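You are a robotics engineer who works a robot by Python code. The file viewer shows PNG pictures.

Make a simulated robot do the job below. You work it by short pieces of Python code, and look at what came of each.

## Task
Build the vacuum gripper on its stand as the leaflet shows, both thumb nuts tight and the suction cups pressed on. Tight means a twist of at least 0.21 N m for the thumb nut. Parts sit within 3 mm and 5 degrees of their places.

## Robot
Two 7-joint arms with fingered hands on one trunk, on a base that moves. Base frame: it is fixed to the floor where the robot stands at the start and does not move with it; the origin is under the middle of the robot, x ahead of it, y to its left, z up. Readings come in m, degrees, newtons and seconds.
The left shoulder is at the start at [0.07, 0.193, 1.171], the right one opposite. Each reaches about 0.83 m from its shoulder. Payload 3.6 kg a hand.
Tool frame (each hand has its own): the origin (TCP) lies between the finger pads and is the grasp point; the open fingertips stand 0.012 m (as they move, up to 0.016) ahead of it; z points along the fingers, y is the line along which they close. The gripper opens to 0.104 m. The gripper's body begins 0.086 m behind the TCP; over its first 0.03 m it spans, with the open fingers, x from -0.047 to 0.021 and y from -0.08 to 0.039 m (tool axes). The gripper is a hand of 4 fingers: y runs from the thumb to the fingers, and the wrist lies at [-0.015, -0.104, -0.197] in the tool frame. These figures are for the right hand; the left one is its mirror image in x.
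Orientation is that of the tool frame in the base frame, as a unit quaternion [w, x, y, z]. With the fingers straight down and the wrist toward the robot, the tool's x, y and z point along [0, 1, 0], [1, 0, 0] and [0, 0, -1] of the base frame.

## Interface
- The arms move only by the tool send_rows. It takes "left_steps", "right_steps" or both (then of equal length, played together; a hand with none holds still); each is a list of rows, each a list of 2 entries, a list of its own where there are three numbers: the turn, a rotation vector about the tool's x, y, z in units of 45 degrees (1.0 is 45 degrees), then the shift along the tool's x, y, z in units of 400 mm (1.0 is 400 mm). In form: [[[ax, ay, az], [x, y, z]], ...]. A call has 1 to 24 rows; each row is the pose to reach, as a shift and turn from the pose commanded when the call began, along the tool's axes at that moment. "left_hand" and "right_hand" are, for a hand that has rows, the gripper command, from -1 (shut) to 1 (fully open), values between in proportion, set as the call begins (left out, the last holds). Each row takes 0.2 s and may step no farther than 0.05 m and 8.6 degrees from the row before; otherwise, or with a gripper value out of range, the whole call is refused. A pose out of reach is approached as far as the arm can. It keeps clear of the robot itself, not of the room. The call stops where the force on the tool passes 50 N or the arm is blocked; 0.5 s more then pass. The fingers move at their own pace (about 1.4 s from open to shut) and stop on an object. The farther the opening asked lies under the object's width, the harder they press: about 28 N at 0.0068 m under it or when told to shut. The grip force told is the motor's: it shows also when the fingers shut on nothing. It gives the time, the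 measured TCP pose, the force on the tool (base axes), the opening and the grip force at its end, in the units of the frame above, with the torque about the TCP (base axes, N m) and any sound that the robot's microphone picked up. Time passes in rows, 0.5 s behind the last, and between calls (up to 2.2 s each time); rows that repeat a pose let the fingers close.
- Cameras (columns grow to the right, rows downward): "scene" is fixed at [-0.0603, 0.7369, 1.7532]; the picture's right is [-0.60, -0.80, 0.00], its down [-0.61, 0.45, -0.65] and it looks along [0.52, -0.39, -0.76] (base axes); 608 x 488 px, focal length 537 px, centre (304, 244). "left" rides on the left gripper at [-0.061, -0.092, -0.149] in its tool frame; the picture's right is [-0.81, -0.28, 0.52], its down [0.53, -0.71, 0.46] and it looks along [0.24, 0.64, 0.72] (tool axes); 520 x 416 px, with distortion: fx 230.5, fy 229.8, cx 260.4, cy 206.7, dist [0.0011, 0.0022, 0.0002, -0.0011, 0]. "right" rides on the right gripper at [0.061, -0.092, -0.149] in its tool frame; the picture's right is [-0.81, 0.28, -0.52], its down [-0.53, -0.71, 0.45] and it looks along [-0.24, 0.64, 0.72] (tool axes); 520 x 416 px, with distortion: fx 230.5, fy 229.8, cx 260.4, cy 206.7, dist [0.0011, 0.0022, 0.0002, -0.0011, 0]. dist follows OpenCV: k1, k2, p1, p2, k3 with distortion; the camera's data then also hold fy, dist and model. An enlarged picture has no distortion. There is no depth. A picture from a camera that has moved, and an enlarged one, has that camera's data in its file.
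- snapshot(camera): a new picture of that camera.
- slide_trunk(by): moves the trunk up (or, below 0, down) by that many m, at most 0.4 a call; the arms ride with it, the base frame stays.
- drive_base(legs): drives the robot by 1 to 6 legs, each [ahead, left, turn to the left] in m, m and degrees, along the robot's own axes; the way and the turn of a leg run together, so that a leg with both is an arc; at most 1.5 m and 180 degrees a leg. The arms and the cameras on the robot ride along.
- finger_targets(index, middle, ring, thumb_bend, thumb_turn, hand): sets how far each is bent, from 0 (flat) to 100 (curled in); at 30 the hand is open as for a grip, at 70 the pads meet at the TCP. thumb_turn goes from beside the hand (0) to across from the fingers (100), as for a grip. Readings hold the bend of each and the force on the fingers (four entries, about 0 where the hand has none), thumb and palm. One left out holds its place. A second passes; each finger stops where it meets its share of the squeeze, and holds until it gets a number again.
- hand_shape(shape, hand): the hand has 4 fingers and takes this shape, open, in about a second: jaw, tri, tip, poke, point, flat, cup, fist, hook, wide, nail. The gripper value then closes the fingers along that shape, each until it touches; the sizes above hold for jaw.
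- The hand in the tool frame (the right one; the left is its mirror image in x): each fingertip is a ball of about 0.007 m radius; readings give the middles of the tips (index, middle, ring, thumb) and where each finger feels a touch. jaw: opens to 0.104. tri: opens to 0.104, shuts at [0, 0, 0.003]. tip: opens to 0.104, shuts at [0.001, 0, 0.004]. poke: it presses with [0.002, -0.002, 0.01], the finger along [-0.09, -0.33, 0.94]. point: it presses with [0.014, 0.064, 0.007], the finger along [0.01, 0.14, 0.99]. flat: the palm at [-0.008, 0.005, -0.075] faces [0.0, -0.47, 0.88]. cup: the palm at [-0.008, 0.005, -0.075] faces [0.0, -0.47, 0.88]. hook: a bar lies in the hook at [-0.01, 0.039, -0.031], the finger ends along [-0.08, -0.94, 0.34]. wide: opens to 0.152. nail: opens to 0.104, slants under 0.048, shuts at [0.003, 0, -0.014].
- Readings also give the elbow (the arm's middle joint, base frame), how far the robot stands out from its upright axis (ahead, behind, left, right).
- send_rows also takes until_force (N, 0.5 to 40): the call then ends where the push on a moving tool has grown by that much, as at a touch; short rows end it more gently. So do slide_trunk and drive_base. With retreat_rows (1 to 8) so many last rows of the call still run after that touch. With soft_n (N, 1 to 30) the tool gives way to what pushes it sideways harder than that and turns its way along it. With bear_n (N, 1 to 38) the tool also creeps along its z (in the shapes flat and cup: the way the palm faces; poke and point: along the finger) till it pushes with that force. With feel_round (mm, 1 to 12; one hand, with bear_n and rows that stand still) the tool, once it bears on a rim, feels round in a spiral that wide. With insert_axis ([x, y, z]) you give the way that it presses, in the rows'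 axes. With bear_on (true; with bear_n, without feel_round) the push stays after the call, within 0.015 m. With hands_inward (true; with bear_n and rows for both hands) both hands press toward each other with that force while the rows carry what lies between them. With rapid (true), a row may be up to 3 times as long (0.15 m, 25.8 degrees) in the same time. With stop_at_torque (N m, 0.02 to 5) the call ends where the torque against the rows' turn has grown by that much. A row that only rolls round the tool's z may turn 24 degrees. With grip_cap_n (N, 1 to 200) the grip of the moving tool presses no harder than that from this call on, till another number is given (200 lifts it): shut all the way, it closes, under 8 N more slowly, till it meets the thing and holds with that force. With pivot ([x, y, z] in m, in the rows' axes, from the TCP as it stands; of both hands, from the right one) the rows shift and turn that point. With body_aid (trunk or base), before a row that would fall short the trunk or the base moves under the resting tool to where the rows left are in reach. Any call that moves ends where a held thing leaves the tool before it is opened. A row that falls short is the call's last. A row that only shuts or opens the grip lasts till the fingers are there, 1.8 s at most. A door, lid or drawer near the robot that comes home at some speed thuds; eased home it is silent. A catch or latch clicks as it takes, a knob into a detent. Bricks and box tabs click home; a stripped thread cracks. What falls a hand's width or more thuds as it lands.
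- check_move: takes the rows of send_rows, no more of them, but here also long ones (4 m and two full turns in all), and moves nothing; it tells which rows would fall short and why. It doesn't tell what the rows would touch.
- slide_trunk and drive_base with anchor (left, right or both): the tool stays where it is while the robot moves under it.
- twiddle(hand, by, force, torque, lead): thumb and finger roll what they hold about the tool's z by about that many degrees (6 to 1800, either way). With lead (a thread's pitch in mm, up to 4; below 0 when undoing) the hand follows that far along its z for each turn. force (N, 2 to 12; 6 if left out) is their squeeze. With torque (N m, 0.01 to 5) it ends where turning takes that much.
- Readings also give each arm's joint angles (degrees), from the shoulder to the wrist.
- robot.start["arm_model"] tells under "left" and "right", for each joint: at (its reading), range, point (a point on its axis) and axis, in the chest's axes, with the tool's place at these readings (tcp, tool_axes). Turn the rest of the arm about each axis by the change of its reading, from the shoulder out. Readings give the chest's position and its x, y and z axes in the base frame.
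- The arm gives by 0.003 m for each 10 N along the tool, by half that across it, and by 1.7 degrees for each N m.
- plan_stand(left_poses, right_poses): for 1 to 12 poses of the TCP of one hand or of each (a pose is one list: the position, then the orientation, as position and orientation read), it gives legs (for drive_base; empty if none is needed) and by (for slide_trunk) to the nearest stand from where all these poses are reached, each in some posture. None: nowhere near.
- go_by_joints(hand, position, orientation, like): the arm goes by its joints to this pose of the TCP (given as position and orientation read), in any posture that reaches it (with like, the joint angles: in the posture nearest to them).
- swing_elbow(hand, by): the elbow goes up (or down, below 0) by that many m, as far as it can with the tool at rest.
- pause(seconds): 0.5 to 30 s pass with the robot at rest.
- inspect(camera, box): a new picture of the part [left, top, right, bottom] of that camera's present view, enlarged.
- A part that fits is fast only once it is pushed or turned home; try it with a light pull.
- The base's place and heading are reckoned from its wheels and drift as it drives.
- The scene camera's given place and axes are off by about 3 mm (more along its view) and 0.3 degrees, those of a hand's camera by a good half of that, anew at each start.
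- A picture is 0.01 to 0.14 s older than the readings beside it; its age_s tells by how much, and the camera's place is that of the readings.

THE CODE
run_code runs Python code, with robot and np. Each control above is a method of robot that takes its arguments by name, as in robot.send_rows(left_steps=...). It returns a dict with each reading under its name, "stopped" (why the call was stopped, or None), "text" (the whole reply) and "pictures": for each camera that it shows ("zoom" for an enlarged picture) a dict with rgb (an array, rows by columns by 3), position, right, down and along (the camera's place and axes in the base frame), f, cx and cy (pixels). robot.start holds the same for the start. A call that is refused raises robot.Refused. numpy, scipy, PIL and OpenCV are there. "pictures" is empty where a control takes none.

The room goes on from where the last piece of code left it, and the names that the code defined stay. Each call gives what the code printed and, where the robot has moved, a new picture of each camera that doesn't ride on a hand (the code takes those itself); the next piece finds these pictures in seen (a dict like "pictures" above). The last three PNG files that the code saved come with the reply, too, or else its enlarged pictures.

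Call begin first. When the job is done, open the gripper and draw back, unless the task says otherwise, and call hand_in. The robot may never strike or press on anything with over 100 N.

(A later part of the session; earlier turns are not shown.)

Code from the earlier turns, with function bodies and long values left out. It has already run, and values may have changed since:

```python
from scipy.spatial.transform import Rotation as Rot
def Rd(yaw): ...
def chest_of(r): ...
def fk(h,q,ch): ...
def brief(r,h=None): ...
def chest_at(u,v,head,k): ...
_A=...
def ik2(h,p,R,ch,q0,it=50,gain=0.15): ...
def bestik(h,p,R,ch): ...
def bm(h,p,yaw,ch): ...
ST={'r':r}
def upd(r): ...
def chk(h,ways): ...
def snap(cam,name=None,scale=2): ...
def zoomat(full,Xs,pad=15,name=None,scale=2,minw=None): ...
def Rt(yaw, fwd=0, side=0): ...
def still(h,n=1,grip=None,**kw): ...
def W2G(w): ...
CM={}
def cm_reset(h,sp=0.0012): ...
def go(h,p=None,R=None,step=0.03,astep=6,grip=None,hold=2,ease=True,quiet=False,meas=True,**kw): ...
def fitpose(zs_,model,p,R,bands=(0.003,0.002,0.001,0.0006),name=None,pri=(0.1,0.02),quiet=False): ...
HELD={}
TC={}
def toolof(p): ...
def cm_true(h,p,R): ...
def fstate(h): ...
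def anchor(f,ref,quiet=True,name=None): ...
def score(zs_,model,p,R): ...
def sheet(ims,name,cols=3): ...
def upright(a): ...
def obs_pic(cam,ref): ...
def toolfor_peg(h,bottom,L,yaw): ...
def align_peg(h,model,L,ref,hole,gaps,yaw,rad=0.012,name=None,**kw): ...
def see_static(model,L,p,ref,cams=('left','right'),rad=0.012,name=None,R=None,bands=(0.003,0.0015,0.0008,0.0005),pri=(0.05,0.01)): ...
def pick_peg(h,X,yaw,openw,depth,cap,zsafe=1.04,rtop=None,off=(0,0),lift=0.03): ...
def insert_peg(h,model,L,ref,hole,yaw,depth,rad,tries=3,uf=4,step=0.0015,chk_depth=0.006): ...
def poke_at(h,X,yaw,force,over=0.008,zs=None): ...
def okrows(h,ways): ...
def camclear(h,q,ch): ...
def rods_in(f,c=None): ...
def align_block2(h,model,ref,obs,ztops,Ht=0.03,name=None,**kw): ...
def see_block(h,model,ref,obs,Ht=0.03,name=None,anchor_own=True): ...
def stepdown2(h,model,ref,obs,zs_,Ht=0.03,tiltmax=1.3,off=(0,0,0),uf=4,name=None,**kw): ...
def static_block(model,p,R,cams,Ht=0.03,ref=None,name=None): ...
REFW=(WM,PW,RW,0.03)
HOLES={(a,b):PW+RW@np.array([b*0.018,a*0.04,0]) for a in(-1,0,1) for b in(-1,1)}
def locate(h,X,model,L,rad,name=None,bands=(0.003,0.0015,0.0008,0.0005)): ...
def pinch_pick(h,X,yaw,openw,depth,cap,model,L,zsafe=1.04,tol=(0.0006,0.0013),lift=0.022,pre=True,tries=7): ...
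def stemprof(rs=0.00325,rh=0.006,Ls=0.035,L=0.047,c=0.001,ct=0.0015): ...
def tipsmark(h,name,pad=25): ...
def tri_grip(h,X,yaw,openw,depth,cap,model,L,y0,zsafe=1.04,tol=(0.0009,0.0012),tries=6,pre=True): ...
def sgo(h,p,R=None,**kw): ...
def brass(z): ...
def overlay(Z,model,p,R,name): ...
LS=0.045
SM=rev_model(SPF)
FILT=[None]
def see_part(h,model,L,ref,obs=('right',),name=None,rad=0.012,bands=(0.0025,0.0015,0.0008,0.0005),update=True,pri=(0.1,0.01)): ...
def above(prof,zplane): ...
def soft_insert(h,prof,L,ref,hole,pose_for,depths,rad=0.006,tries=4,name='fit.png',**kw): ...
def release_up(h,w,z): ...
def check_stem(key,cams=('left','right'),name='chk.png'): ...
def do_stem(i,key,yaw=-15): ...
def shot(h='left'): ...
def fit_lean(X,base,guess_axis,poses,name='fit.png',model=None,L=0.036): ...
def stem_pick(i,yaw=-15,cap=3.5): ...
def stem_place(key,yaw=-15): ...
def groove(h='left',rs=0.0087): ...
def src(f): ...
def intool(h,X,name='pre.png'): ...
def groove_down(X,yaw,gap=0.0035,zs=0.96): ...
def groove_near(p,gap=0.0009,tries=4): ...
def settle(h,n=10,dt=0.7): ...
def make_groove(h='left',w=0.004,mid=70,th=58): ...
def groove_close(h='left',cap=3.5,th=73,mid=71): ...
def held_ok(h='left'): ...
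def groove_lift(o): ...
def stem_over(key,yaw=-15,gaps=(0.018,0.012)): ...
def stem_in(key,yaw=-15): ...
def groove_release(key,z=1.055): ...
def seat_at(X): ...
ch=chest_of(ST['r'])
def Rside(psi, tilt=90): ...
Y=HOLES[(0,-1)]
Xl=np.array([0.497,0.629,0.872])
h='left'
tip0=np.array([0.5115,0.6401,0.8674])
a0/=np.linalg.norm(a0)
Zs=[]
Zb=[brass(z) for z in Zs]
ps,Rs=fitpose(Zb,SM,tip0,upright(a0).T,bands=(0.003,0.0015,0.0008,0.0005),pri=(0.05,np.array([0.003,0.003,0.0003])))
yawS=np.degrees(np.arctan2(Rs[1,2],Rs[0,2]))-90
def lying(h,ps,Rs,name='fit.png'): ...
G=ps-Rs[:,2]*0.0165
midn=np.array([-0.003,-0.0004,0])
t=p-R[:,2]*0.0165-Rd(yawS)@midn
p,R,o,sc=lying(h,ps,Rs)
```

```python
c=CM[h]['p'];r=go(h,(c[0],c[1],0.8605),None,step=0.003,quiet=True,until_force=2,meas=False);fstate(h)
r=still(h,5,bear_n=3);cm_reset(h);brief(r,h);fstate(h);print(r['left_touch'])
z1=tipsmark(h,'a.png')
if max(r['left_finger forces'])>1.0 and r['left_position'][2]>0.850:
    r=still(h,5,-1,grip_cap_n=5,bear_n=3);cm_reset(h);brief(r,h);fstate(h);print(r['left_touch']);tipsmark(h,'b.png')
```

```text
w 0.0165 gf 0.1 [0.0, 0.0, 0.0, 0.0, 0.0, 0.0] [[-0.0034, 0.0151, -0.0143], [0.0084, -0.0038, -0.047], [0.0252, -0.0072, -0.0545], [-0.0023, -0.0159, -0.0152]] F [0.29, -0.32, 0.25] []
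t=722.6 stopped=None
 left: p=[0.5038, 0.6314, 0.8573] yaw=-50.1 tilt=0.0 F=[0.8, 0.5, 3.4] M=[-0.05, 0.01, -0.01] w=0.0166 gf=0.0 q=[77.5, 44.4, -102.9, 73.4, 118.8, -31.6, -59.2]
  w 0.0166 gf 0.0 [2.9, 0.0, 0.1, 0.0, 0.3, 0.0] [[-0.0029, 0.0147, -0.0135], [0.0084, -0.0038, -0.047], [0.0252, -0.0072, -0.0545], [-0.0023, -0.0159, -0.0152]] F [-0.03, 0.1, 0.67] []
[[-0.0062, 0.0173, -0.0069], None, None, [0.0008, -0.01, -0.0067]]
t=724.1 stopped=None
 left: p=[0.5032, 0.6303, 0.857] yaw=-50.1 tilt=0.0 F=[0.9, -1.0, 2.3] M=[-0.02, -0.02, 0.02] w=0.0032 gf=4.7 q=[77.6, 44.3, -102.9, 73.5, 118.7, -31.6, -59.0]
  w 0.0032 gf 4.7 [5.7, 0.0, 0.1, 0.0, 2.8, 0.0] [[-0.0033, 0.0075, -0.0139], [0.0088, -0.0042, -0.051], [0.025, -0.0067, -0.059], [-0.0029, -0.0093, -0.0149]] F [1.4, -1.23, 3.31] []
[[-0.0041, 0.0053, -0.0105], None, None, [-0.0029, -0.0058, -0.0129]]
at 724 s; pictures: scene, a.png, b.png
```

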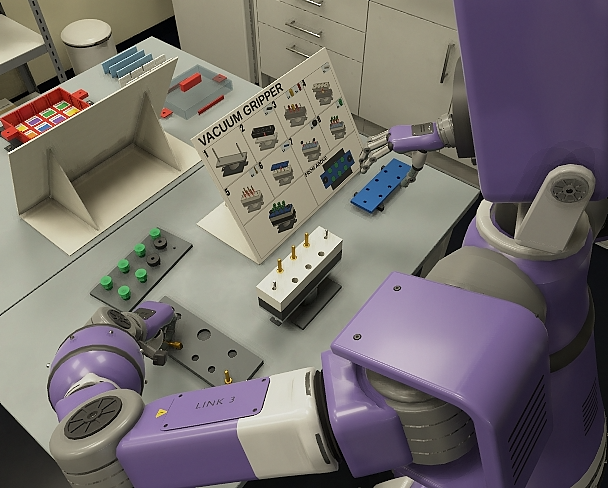

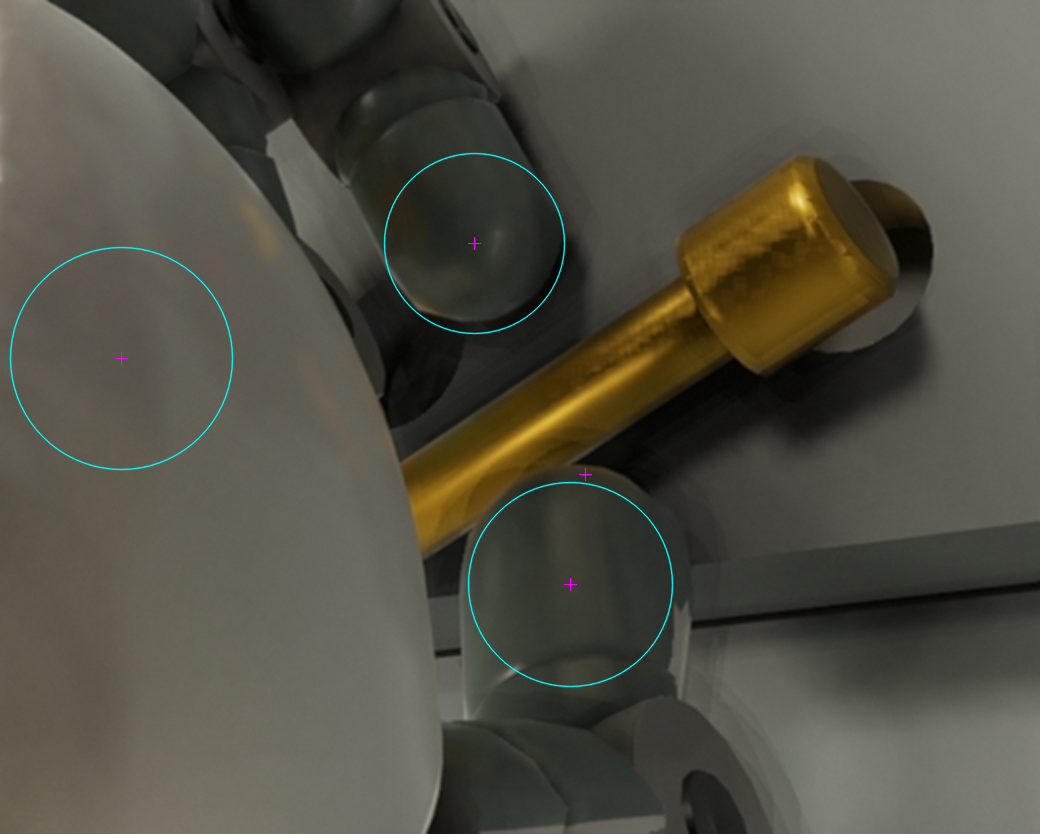

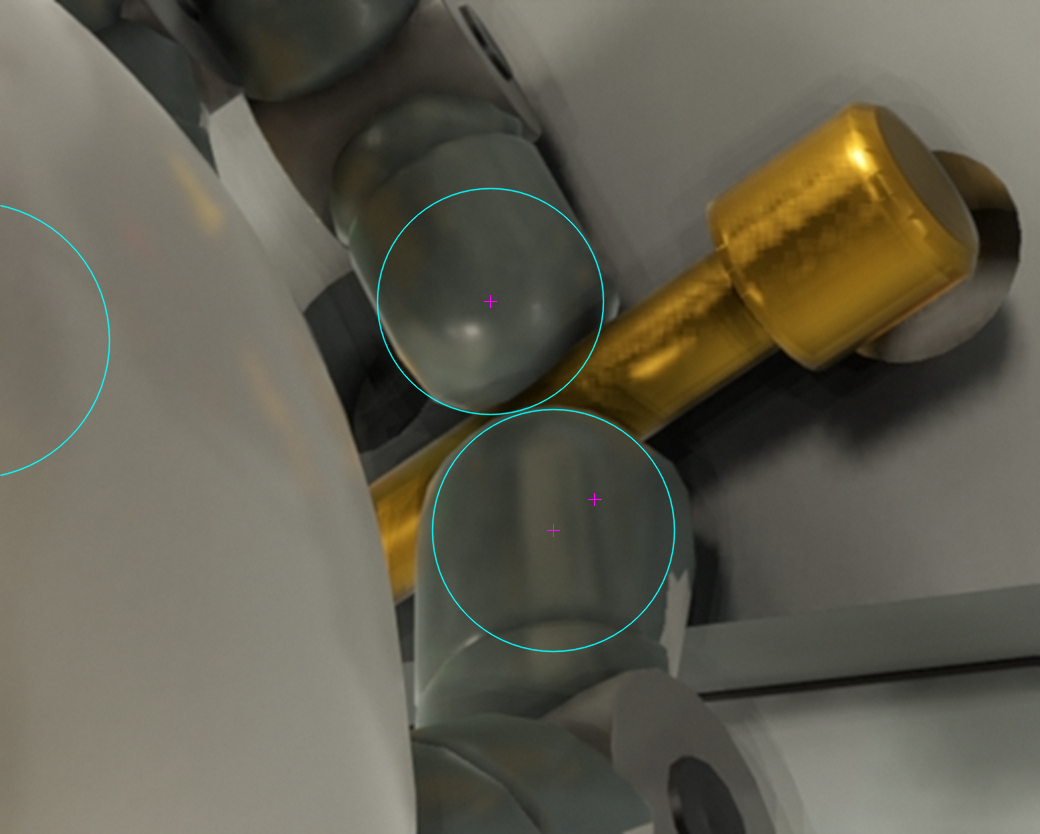

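```python
c=CM[h]['p'];r=go(h,c+[0,0,0.009],None,step=0.003,quiet=True,ease=False);fstate(h);print(r['left_touch']);tipsmark(h,'a.png',pad=35)
upd(robot.pause(seconds=2));fstate(h);print(ST['r']['left_touch']);tipsmark(h,'b.png',pad=35)
```

```text
w 0.0026 gf 4.5 [2.8, 0.0, 0.0, 0.1, 2.8, 0.0] [[-0.0033, 0.0075, -0.0139], [0.0091, -0.0031, -0.0567], [0.025, -0.0054, -0.0639], [-0.0029, -0.0093, -0.0149]] F [0.49, -0.43, -0.21] []
[[-0.001, 0.003, -0.0103], None, None, [-0.0024, -0.0046, -0.0114]]
  w 0.0024 gf 4.4 [3.8, 0.0, 0.0, 0.1, 3.7, 0.0] [[-0.0033, 0.0075, -0.0139], [0.0091, -0.0031, -0.0567], [0.025, -0.0054, -0.0639], [-0.0029, -0.0093, -0.0149]] F [0.1, 0.06, -0.02] []
[[-0.0014, 0.0008, -0.0104], None, None, [-0.0032, -0.005, -0.011]]
at 727 s; pictures: scene, a.png, b.png
```

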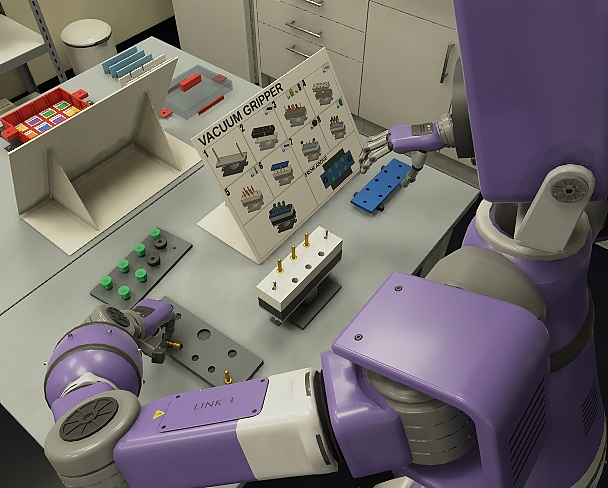

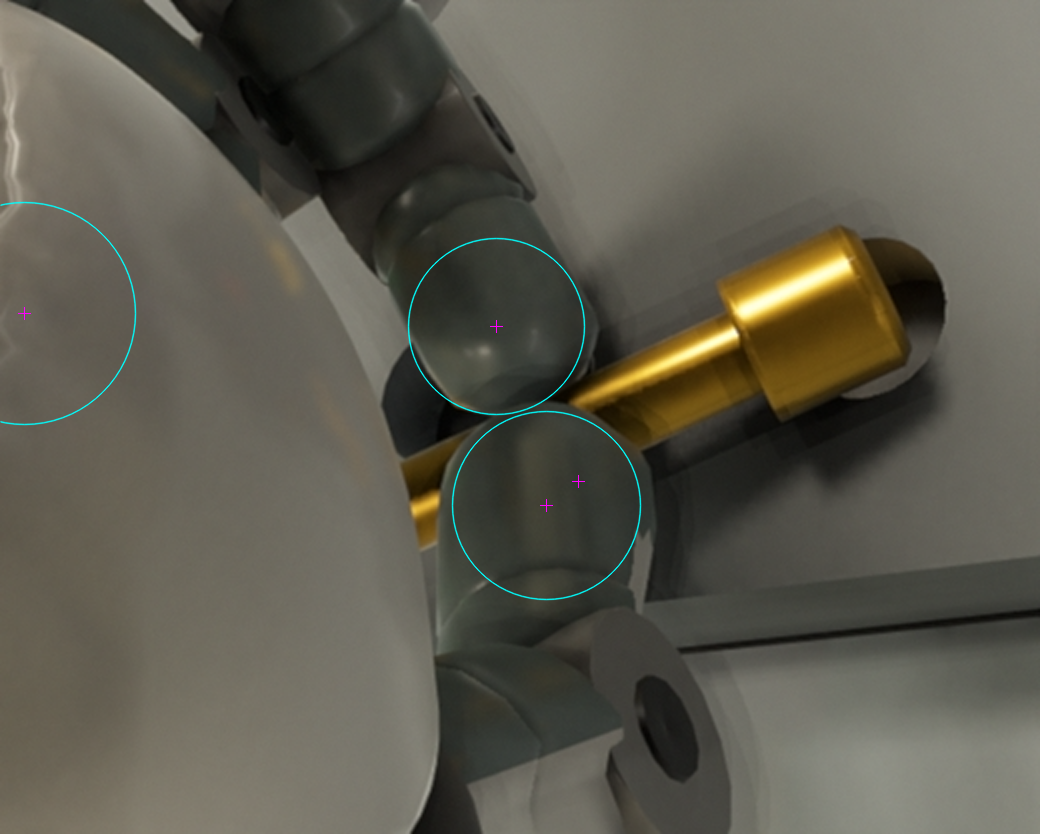

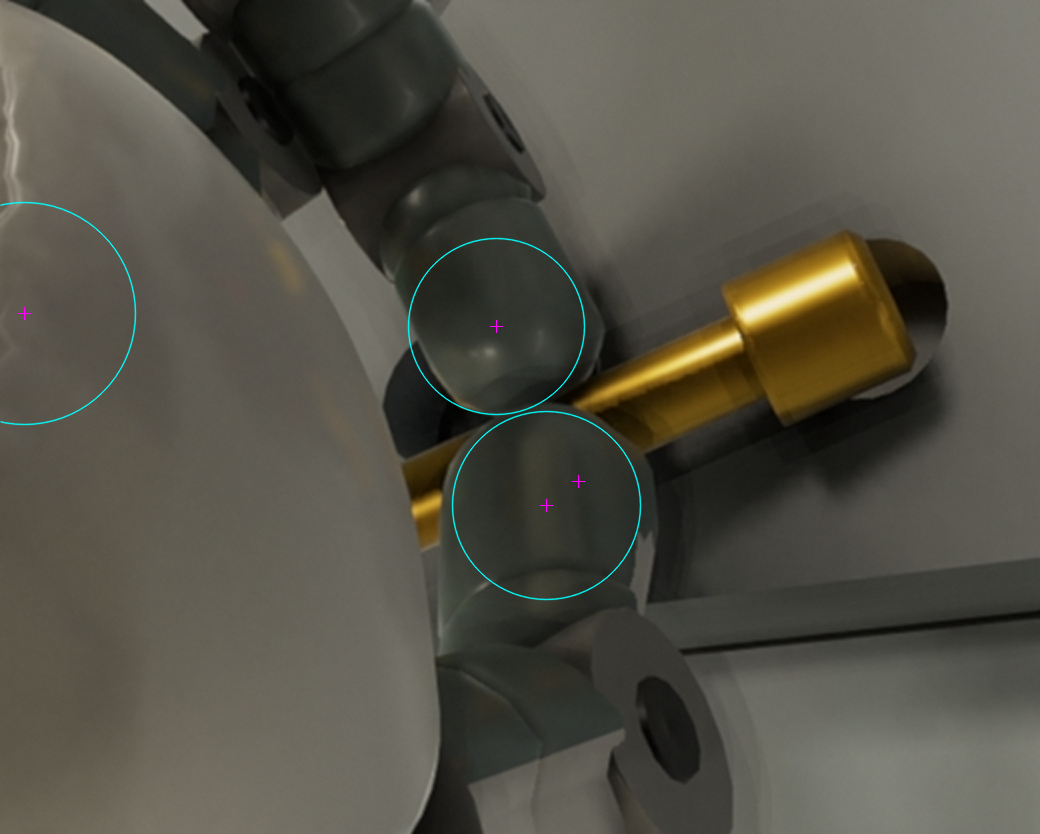

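```python
def held_fit(h,o,Ro,cams=(),name='fit.png',bands=(0.004,0.002,0.001,0.0005),pri=(0.2,0.002),pad=14):
    f=snap(h);pt,Rt_=toolof(f);p,R=pt+Rt_@o,Rt_@Ro;box=[p,p-R[:,2]*LS]
    Z=[brass(zoomat(f,box,pad=pad))]+[brass(zoomat(snap(c),box,pad=10)) for c in cams]
    p1,R1=fitpose(Z,SM,p,R,bands=bands,pri=pri,quiet=True);overlay(Z,SM,p1,R1,name)
    o1,Ro1=Rt_.T@(p1-pt),Rt_.T@R1
    print(' tip in tool',(o1*1000).round(1),'axis in tool',Ro1[:,2].round(3),'axis',R1[:,2].round(3),'bottom',p1-LS*R1[:,2],[round(float(score([z],SM,p1,R1)),2) for z in Z]);return o1,Ro1
def ax2R(a): a=np.array(a,float);return upright(a/np.linalg.norm(a)).T
a_=np.array([np.cos(0.25),0,-np.sin(0.25)]);oH,RoH=held_fit(h,np.array([-0.003,-0.001,-0.0095])+a_*0.0165,ax2R(a_),cams=('scene',))
```

```text
tip in tool [ 12.5  -3.2 -15.6] axis in tool [ 0.98   0.019 -0.196] axis [0.764 0.615 0.195] bottom [0.4751 0.6133 0.8732] [0.29, 0.1]
at 727 s; pictures: fit.png
```

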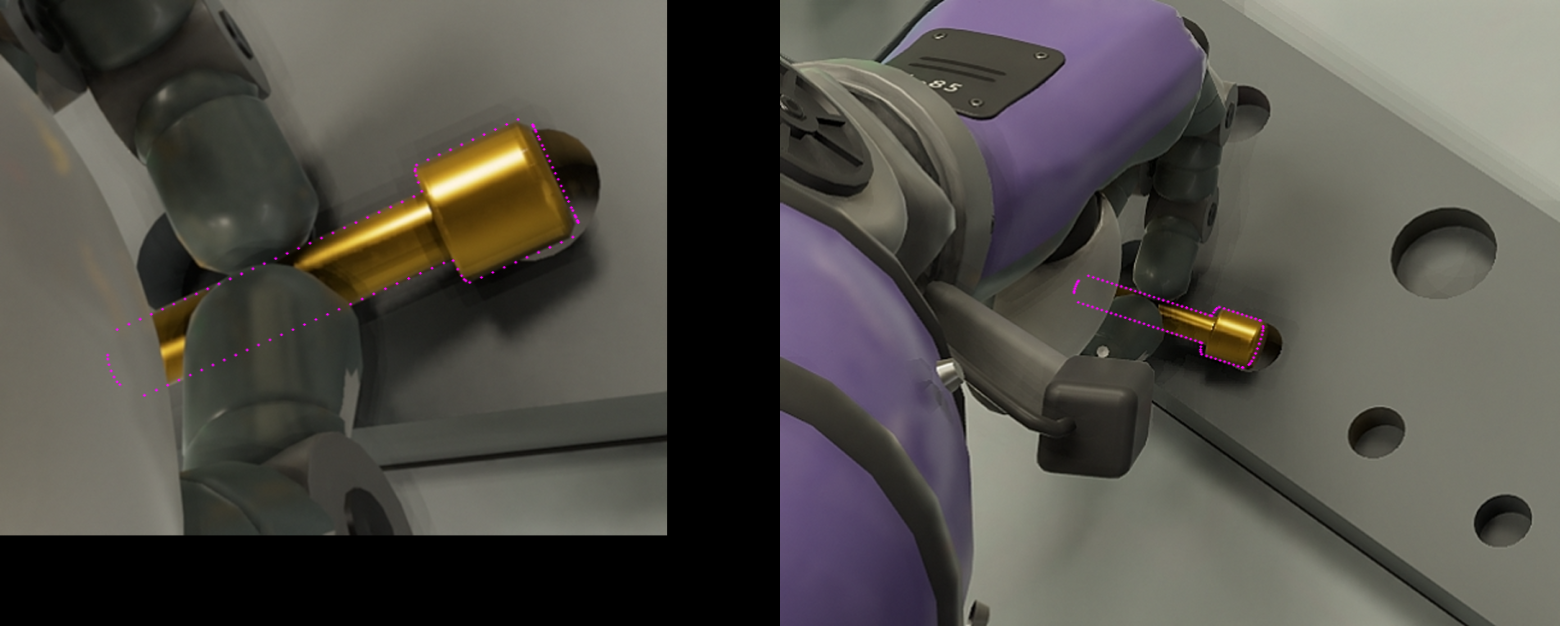

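```python
c=CM[h]['p'];r=go(h,c+[0,0,0.008],None,step=0.002,quiet=True,ease=False);fstate(h);print(r['left_touch'])
oH,RoH=held_fit(h,oH,RoH,cams=('scene',))
```

```text
w 0.0024 gf 5.4 [3.8, 0.0, 0.0, 0.1, 3.7, 0.1] [[-0.0033, 0.0075, -0.0139], [0.0091, -0.0031, -0.0567], [0.025, -0.0054, -0.0639], [-0.0029, -0.0093, -0.0149]] F [0.0, -0.3, -0.28] []
[[-0.0018, 0.0008, -0.0099], None, None, [-0.003, -0.0052, -0.0104]]
 tip in tool [ 13.6  -0.7 -11.7] axis in tool [ 0.947 -0.056 -0.315] axis [0.691 0.65  0.314] bottom [0.4807 0.6115 0.8717] [0.36, 0.25]
at 729 s; pictures: scene, fit.png
```

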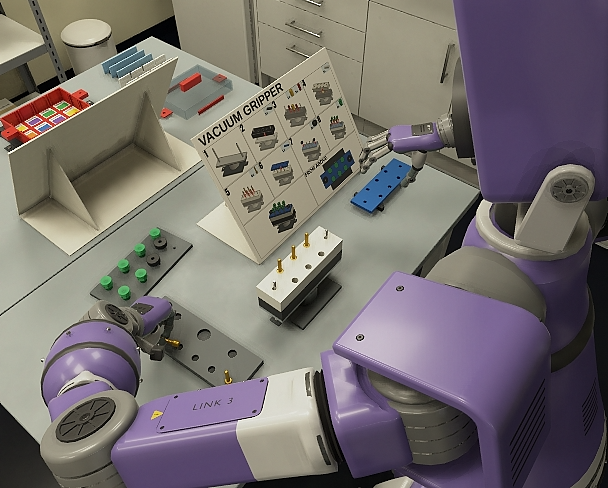

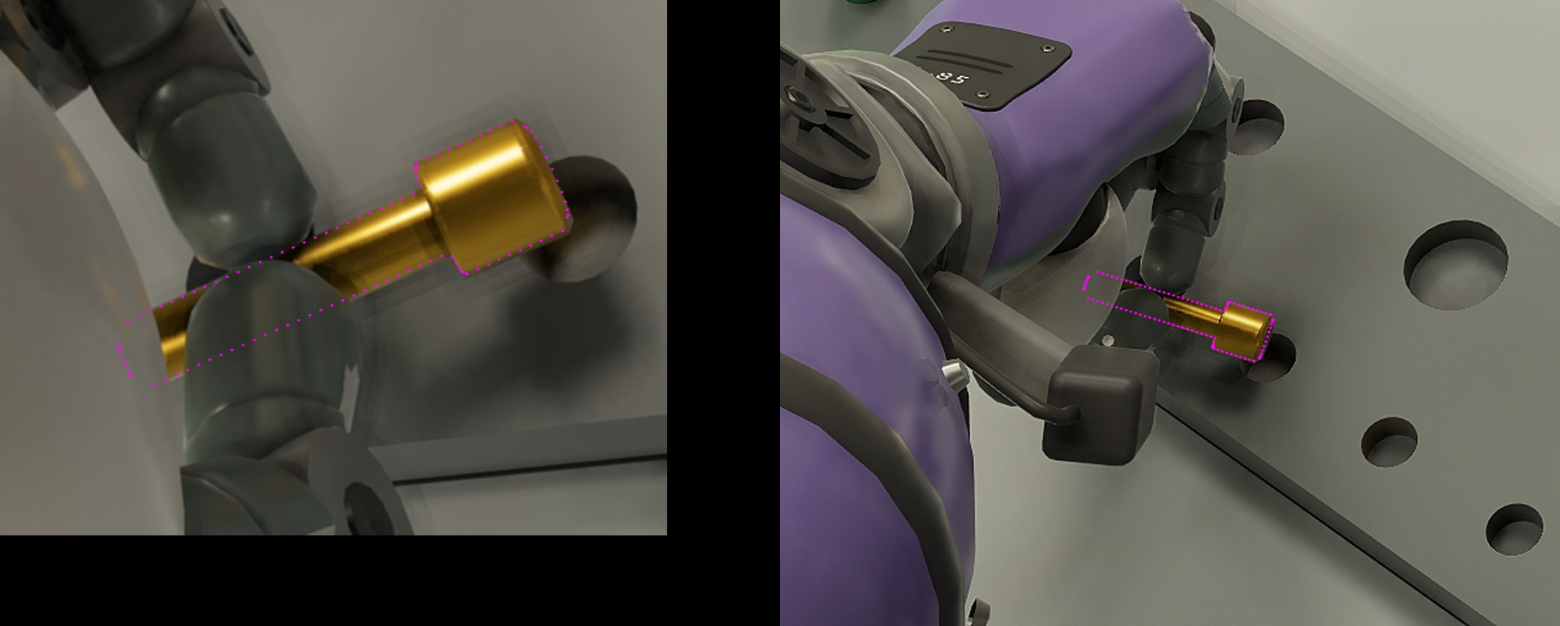

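```python
c=CM[h]['p'];r=go(h,(c[0],c[1],0.92),None,step=0.008,quiet=True);fstate(h)
from scipy.spatial.transform import Slerp
def interp(p0,R0,p1,R1,n):
    s=Slerp([0,1],Rot.from_matrix([R0,R1]));return [(np.array(p0)+(np.array(p1)-p0)*t,s(t).as_matrix()) for t in np.linspace(0,1,n+1)[1:]]
p0,R0=CM[h]['p'],CM[h]['R'];Y=HOLES[(0,-1)]
pm=np.array([0.49,0.60,1.0]);Rm=Rside(-25,76)
ways=[((p0[0],p0[1],0.96),R0)]+interp((p0[0],p0[1],0.96),R0,pm,Rm,8)+[((0.45,0.52,1.05),Rm),((Y[0]-0.01,Y[1],1.05),Rm),((Y[0]+0.008,Y[1],0.975),Rm)]
print(chk(h,ways))
q=np.array(ST['r']['left_joint angles']);ch=chest_of(ST['r'])
for p_,R_ in ways:
    q,e,mg=ik2(h,p_,R_,ch,q,gain=0.02);print(q.round(0),round(e,1),camclear(h,q,ch),(np.array(p_)+R_@TC[h][1]).round(3))
```

```text
w 0.0024 gf 5.0 [3.8, 0.1, 0.0, 0.0, 3.8, 0.0] [[-0.0033, 0.0075, -0.0139], [0.0091, -0.0031, -0.0567], [0.025, -0.0054, -0.0639], [-0.0029, -0.0093, -0.0149]] F [0.16, 0.07, -0.32] []
every row is in reach
left fingertips at the last pose, as now bent (base frame): [[0.419, 0.352, 0.974], [0.389, 0.377, 0.997], [0.387, 0.38, 1.014], [0.426, 0.368, 0.975]]
[  89.   52. -101.   88.  110.  -40.  -43.] 0.0 (90, 7) [0.397 0.662 1.109]
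[ 84.  56. -97.  93. 108. -35. -53.] 0.0 (91, 3) [0.375 0.669 1.095]
[ 79.  60. -91.  97. 109. -30. -67.] 0.0 (91, -1) [0.359 0.679 1.078]
[ 71.  62. -84.  99. 115. -28. -86.] 0.0 (91, -5) [0.348 0.69  1.06 ]
[  60.   63.  -73.  100.  123.  -28. -108.] 0.0 (91, -9) [0.344 0.702 1.04 ]
[  48.   62.  -58.   99.  129.  -33. -127.] 0.0 (91, -12) [0.345 0.716 1.021]
[  35.   57.  -42.   96.  128.  -42. -142.] 0.0 (91, -13) [0.353 0.729 1.004]
[  26.   47.  -25.   92.  122.  -56. -153.] 0.0 (91, -11) [0.366 0.741 0.989]
[  22.   34.   -8.   88.  112.  -74. -162.] 0.0 (91, -7) [0.384 0.751 0.977]
[  14.   35.   -9.  113.  105.  -63. -145.] 0.0 (91, 4) [0.344 0.671 1.027]
[  13.   26.  -32.  128.   71.  -48. -123.] 0.0 (90, 9) [0.312 0.501 1.027]
[  13.   26.  -37.  114.   83.  -40. -142.] 0.0 (91, -15) [0.33  0.501 0.952]
at 731 s; pictures: scene
```

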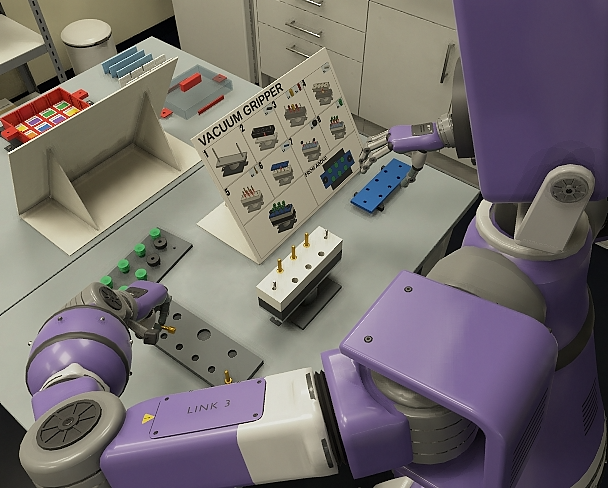

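```python
go(h,(p0[0],p0[1],0.96),None,step=0.012,quiet=True)
pm=np.array([0.47,0.55,1.04])
for p_,R_ in interp(CM[h]['p'],CM[h]['R'],pm,Rm,3):
    r=sgo(h,p_,R_,step=0.015,astep=4);print(r['left_elbow'],r['left_finger forces'])
    if r['stopped']: break
oH,RoH=held_fit(h,oH,RoH,cams=('scene','right'),bands=(0.005,0.003,0.002,0.001,0.0005))
```

```text
left [0.4927 0.6056 0.9861] d=[ 1.1  1.6 -0.6] 0.3deg F=[-0.48, -0.32, 0.16] M=[0.03, -0.02, 0.04] w=0.0024 gf=5.5 q=[83, 62, -97, 103, 112, -23, -74]
[0.1326, 0.8172, 1.2517] [3.9, 0.1, 0.0, 0.1, 4.0, 0.1]
left [0.4804 0.5759 1.0133] d=[-0.4 -1.1 -0.1] 0.4deg F=[-0.23, 0.08, -0.39] M=[-0.01, 0.0, 0.0] w=0.0023 gf=5.4 q=[56, 65, -70, 108, 133, -24, -130]
[0.0885, 0.8138, 1.2067] [3.9, 0.0, 0.1, 0.1, 4.0, 0.0]
left [0.4694 0.5502 1.0403] d=[-0.6  0.2  0.3] 0.1deg F=[-0.21, 0.08, -0.01] M=[0.01, -0.04, 0.0] w=0.0023 gf=5.5 q=[32, 58, -40, 104, 137, -44, -167]
[0.0668, 0.7905, 1.1443] [4.0, 0.0, 0.0, 0.0, 4.0, 0.0]
 tip in tool [14.4  1.4 -8.5] axis in tool [ 0.977  0.013 -0.213] axis [ 0.02  -0.027  0.999] bottom [0.4613 0.5513 1.0121] [0.28, 0.02, 0.41]
at 740 s; pictures: scene, fit.png
```

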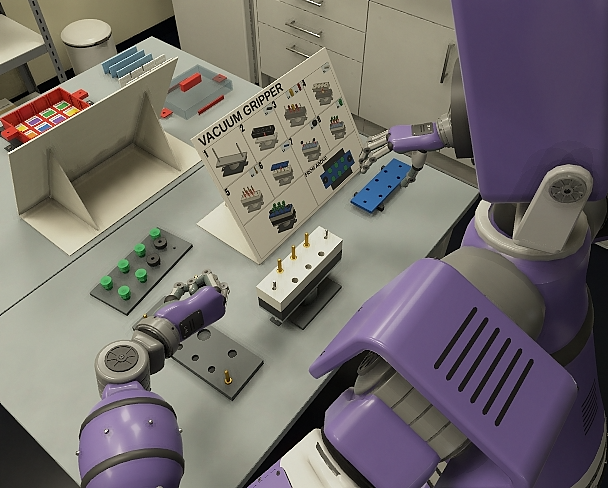

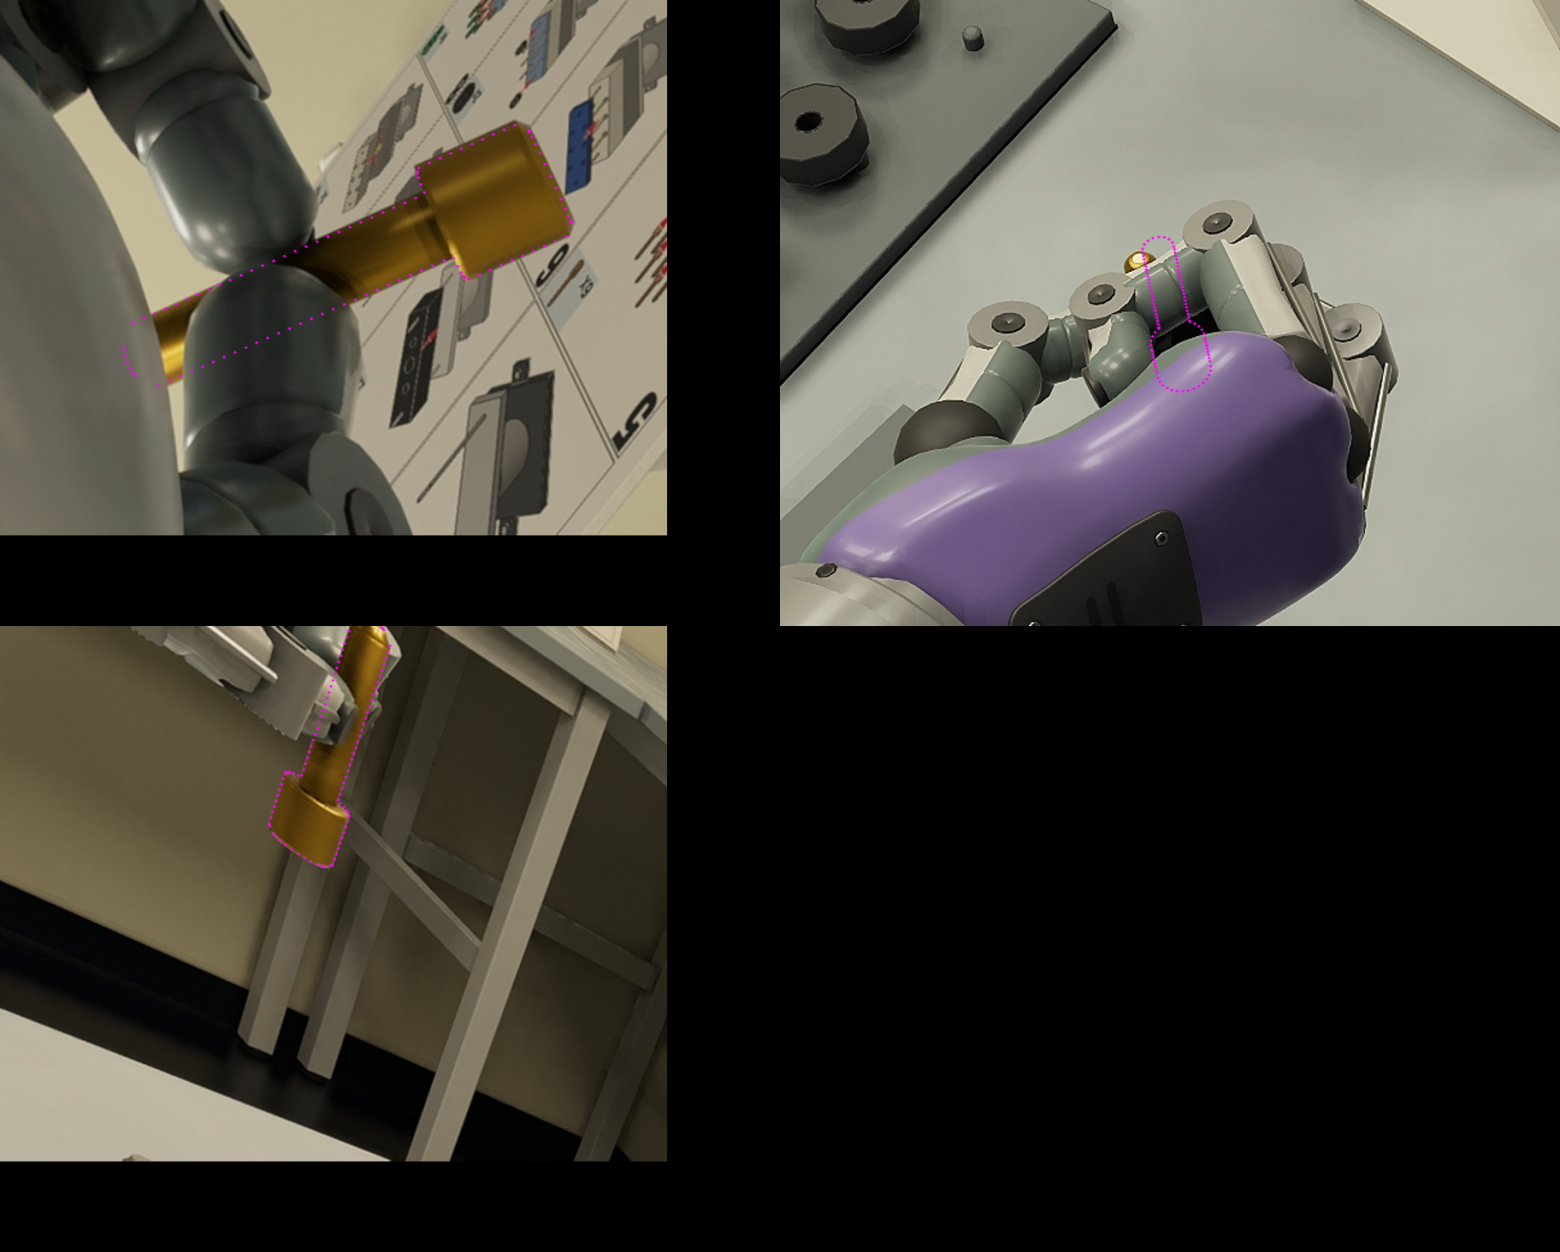

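```python
HELD[h]=(np.array([0.0138,-0.001,-0.012]),RoH)
def toolfor_side(bottom,psi=-22):
    o,Ro=HELD['left'];R=Rside(psi,77);R=upright(R@Ro[:,2])@R
    return np.array(bottom)+[0,0,LS]-R@o,R
t,R=toolfor_side(Y+[0,0,0.055])
r=sgo(h,(t[0]-0.005,t[1]+0.08,t[2]),R,step=0.02);print(r['left_elbow'])
r=sgo(h,t,R,step=0.02);print(r['left_elbow'],r['left_finger forces'])
print(chk(h,[toolfor_side(Y-[0,0,0.012])]))
f=snap('left','a.png');fo=snap('right','b.png')
```

```text
left [0.4321 0.426  1.0413] d=[ 1.3  0.3 -0.7] 0.3deg F=[-0.34, 0.29, 0.09] M=[0.01, 0.01, -0.02] w=0.0023 gf=4.7 q=[28, 52, -50, 123, 108, -20, -145]
[0.0652, 0.7674, 1.1122]
left [0.4357 0.3454 1.0403] d=[-0.1 -0.3 -1.7] 0.4deg F=[-0.63, -0.04, -0.61] M=[0.02, -0.02, -0.02] w=0.0023 gf=5.0 q=[32, 40, -58, 124, 65, -20, -106]
[0.1047, 0.7292, 1.0737] [4.1, 0.0, 0.0, 0.0, 4.0, 0.1]
every row is in reach
left fingertips at the last pose, as now bent (base frame): [[0.42, 0.345, 0.975], [0.387, 0.369, 0.996], [0.384, 0.372, 1.013], [0.425, 0.361, 0.976]]
at 744 s; pictures: scene, a.png, b.png
```

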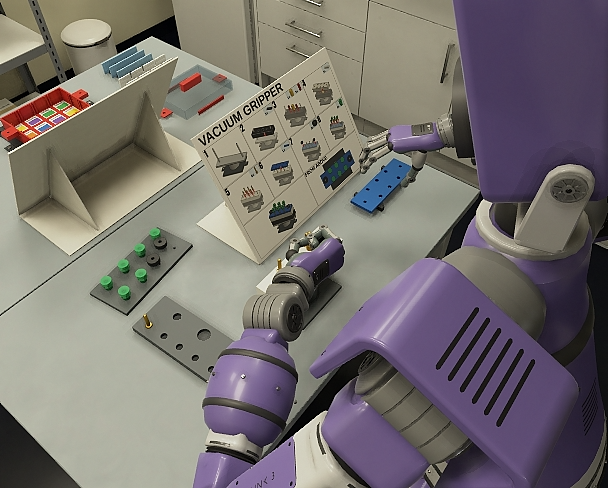

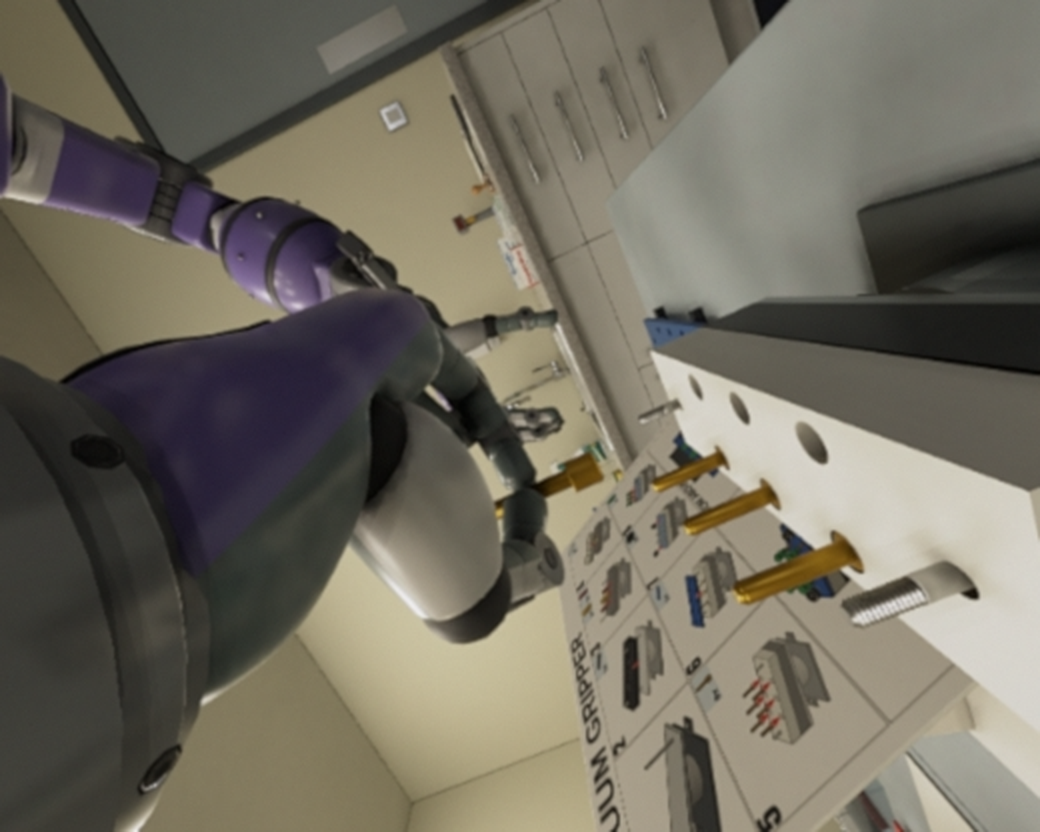

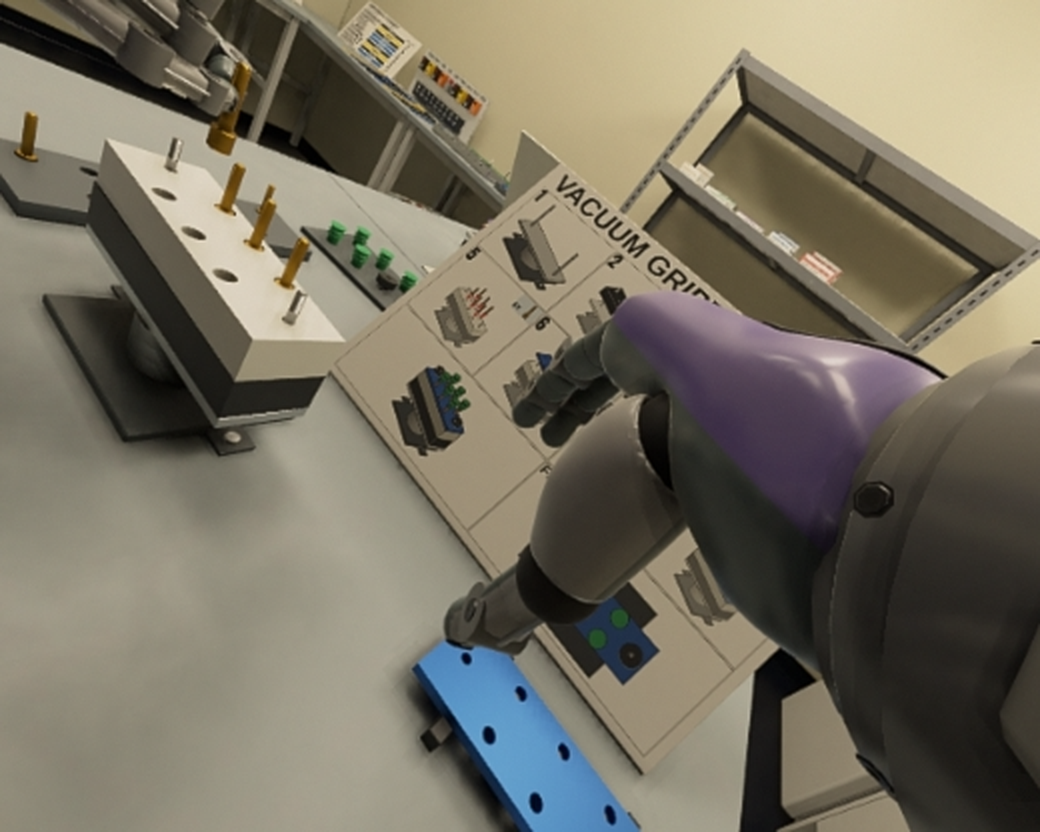

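```python
def align_side(gaps,psi,**kw):
    for g in gaps:
        r=sgo(h,*toolfor_side(Y+[0,0,g],psi),step=0.01,meas=False,quiet=True,hold=3)
        p,R,pt,Rt_,sc=see_part(h,SM,LS,REFW,rad=0.006,name='a.png',**kw);cm_true(h,pt,Rt_)
        print(f'  gap {g*1000:.0f}: bottom-hole',((p-LS*R[:,2]-Y)*1000).round(1),'tilt',np.degrees(R[:2,2]).round(1),'score',sc,'inhand',(HELD[h][0]*1000).round(1),'anch',round(ST['anch']*1000,1),r['left_joint angles'])
FILT[0]=brass
align_side([0.04,0.025,0.014],-13,bands=(0.004,0.0025,0.0015,0.0008,0.0005))
f=snap('left');anchor(f,REFW,quiet=False,name='fit.png');snap('right','b.png')
```

```text
gap 40: bottom-hole [-1.4 -1.4 38.2] tilt [-0.4  0.7] score [0.49, 0.5] inhand [ 13.3  -1.3 -12.7] anch 2.1 [18.4, 32.7, -49.5, 126.4, 43.3, -24.7, -96.5]
  gap 25: bottom-hole [-0.  -0.1 24.6] tilt [-0.2 -0.2] score [0.4, 0.49] inhand [ 13.3  -1.2 -12.5] anch 0.8 [18.8, 33.0, -50.9, 124.5, 43.6, -23.3, -97.5]
  gap 14: bottom-hole [-0.4 -0.1 13.1] tilt [-0.2 -0.3] score [0.36, 0.47] inhand [ 13.3  -1.2 -12.5] anch 1.6 [19.0, 33.5, -52.4, 122.6, 44.3, -20.8, -98.6]
fit: 342/466 inliers, rms 0.073 mm
 anchor left [0.5 0.7 0.9] [-0.05  0.08  0.02]
at 748 s; pictures: scene, a.png, fit.png, b.png
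```

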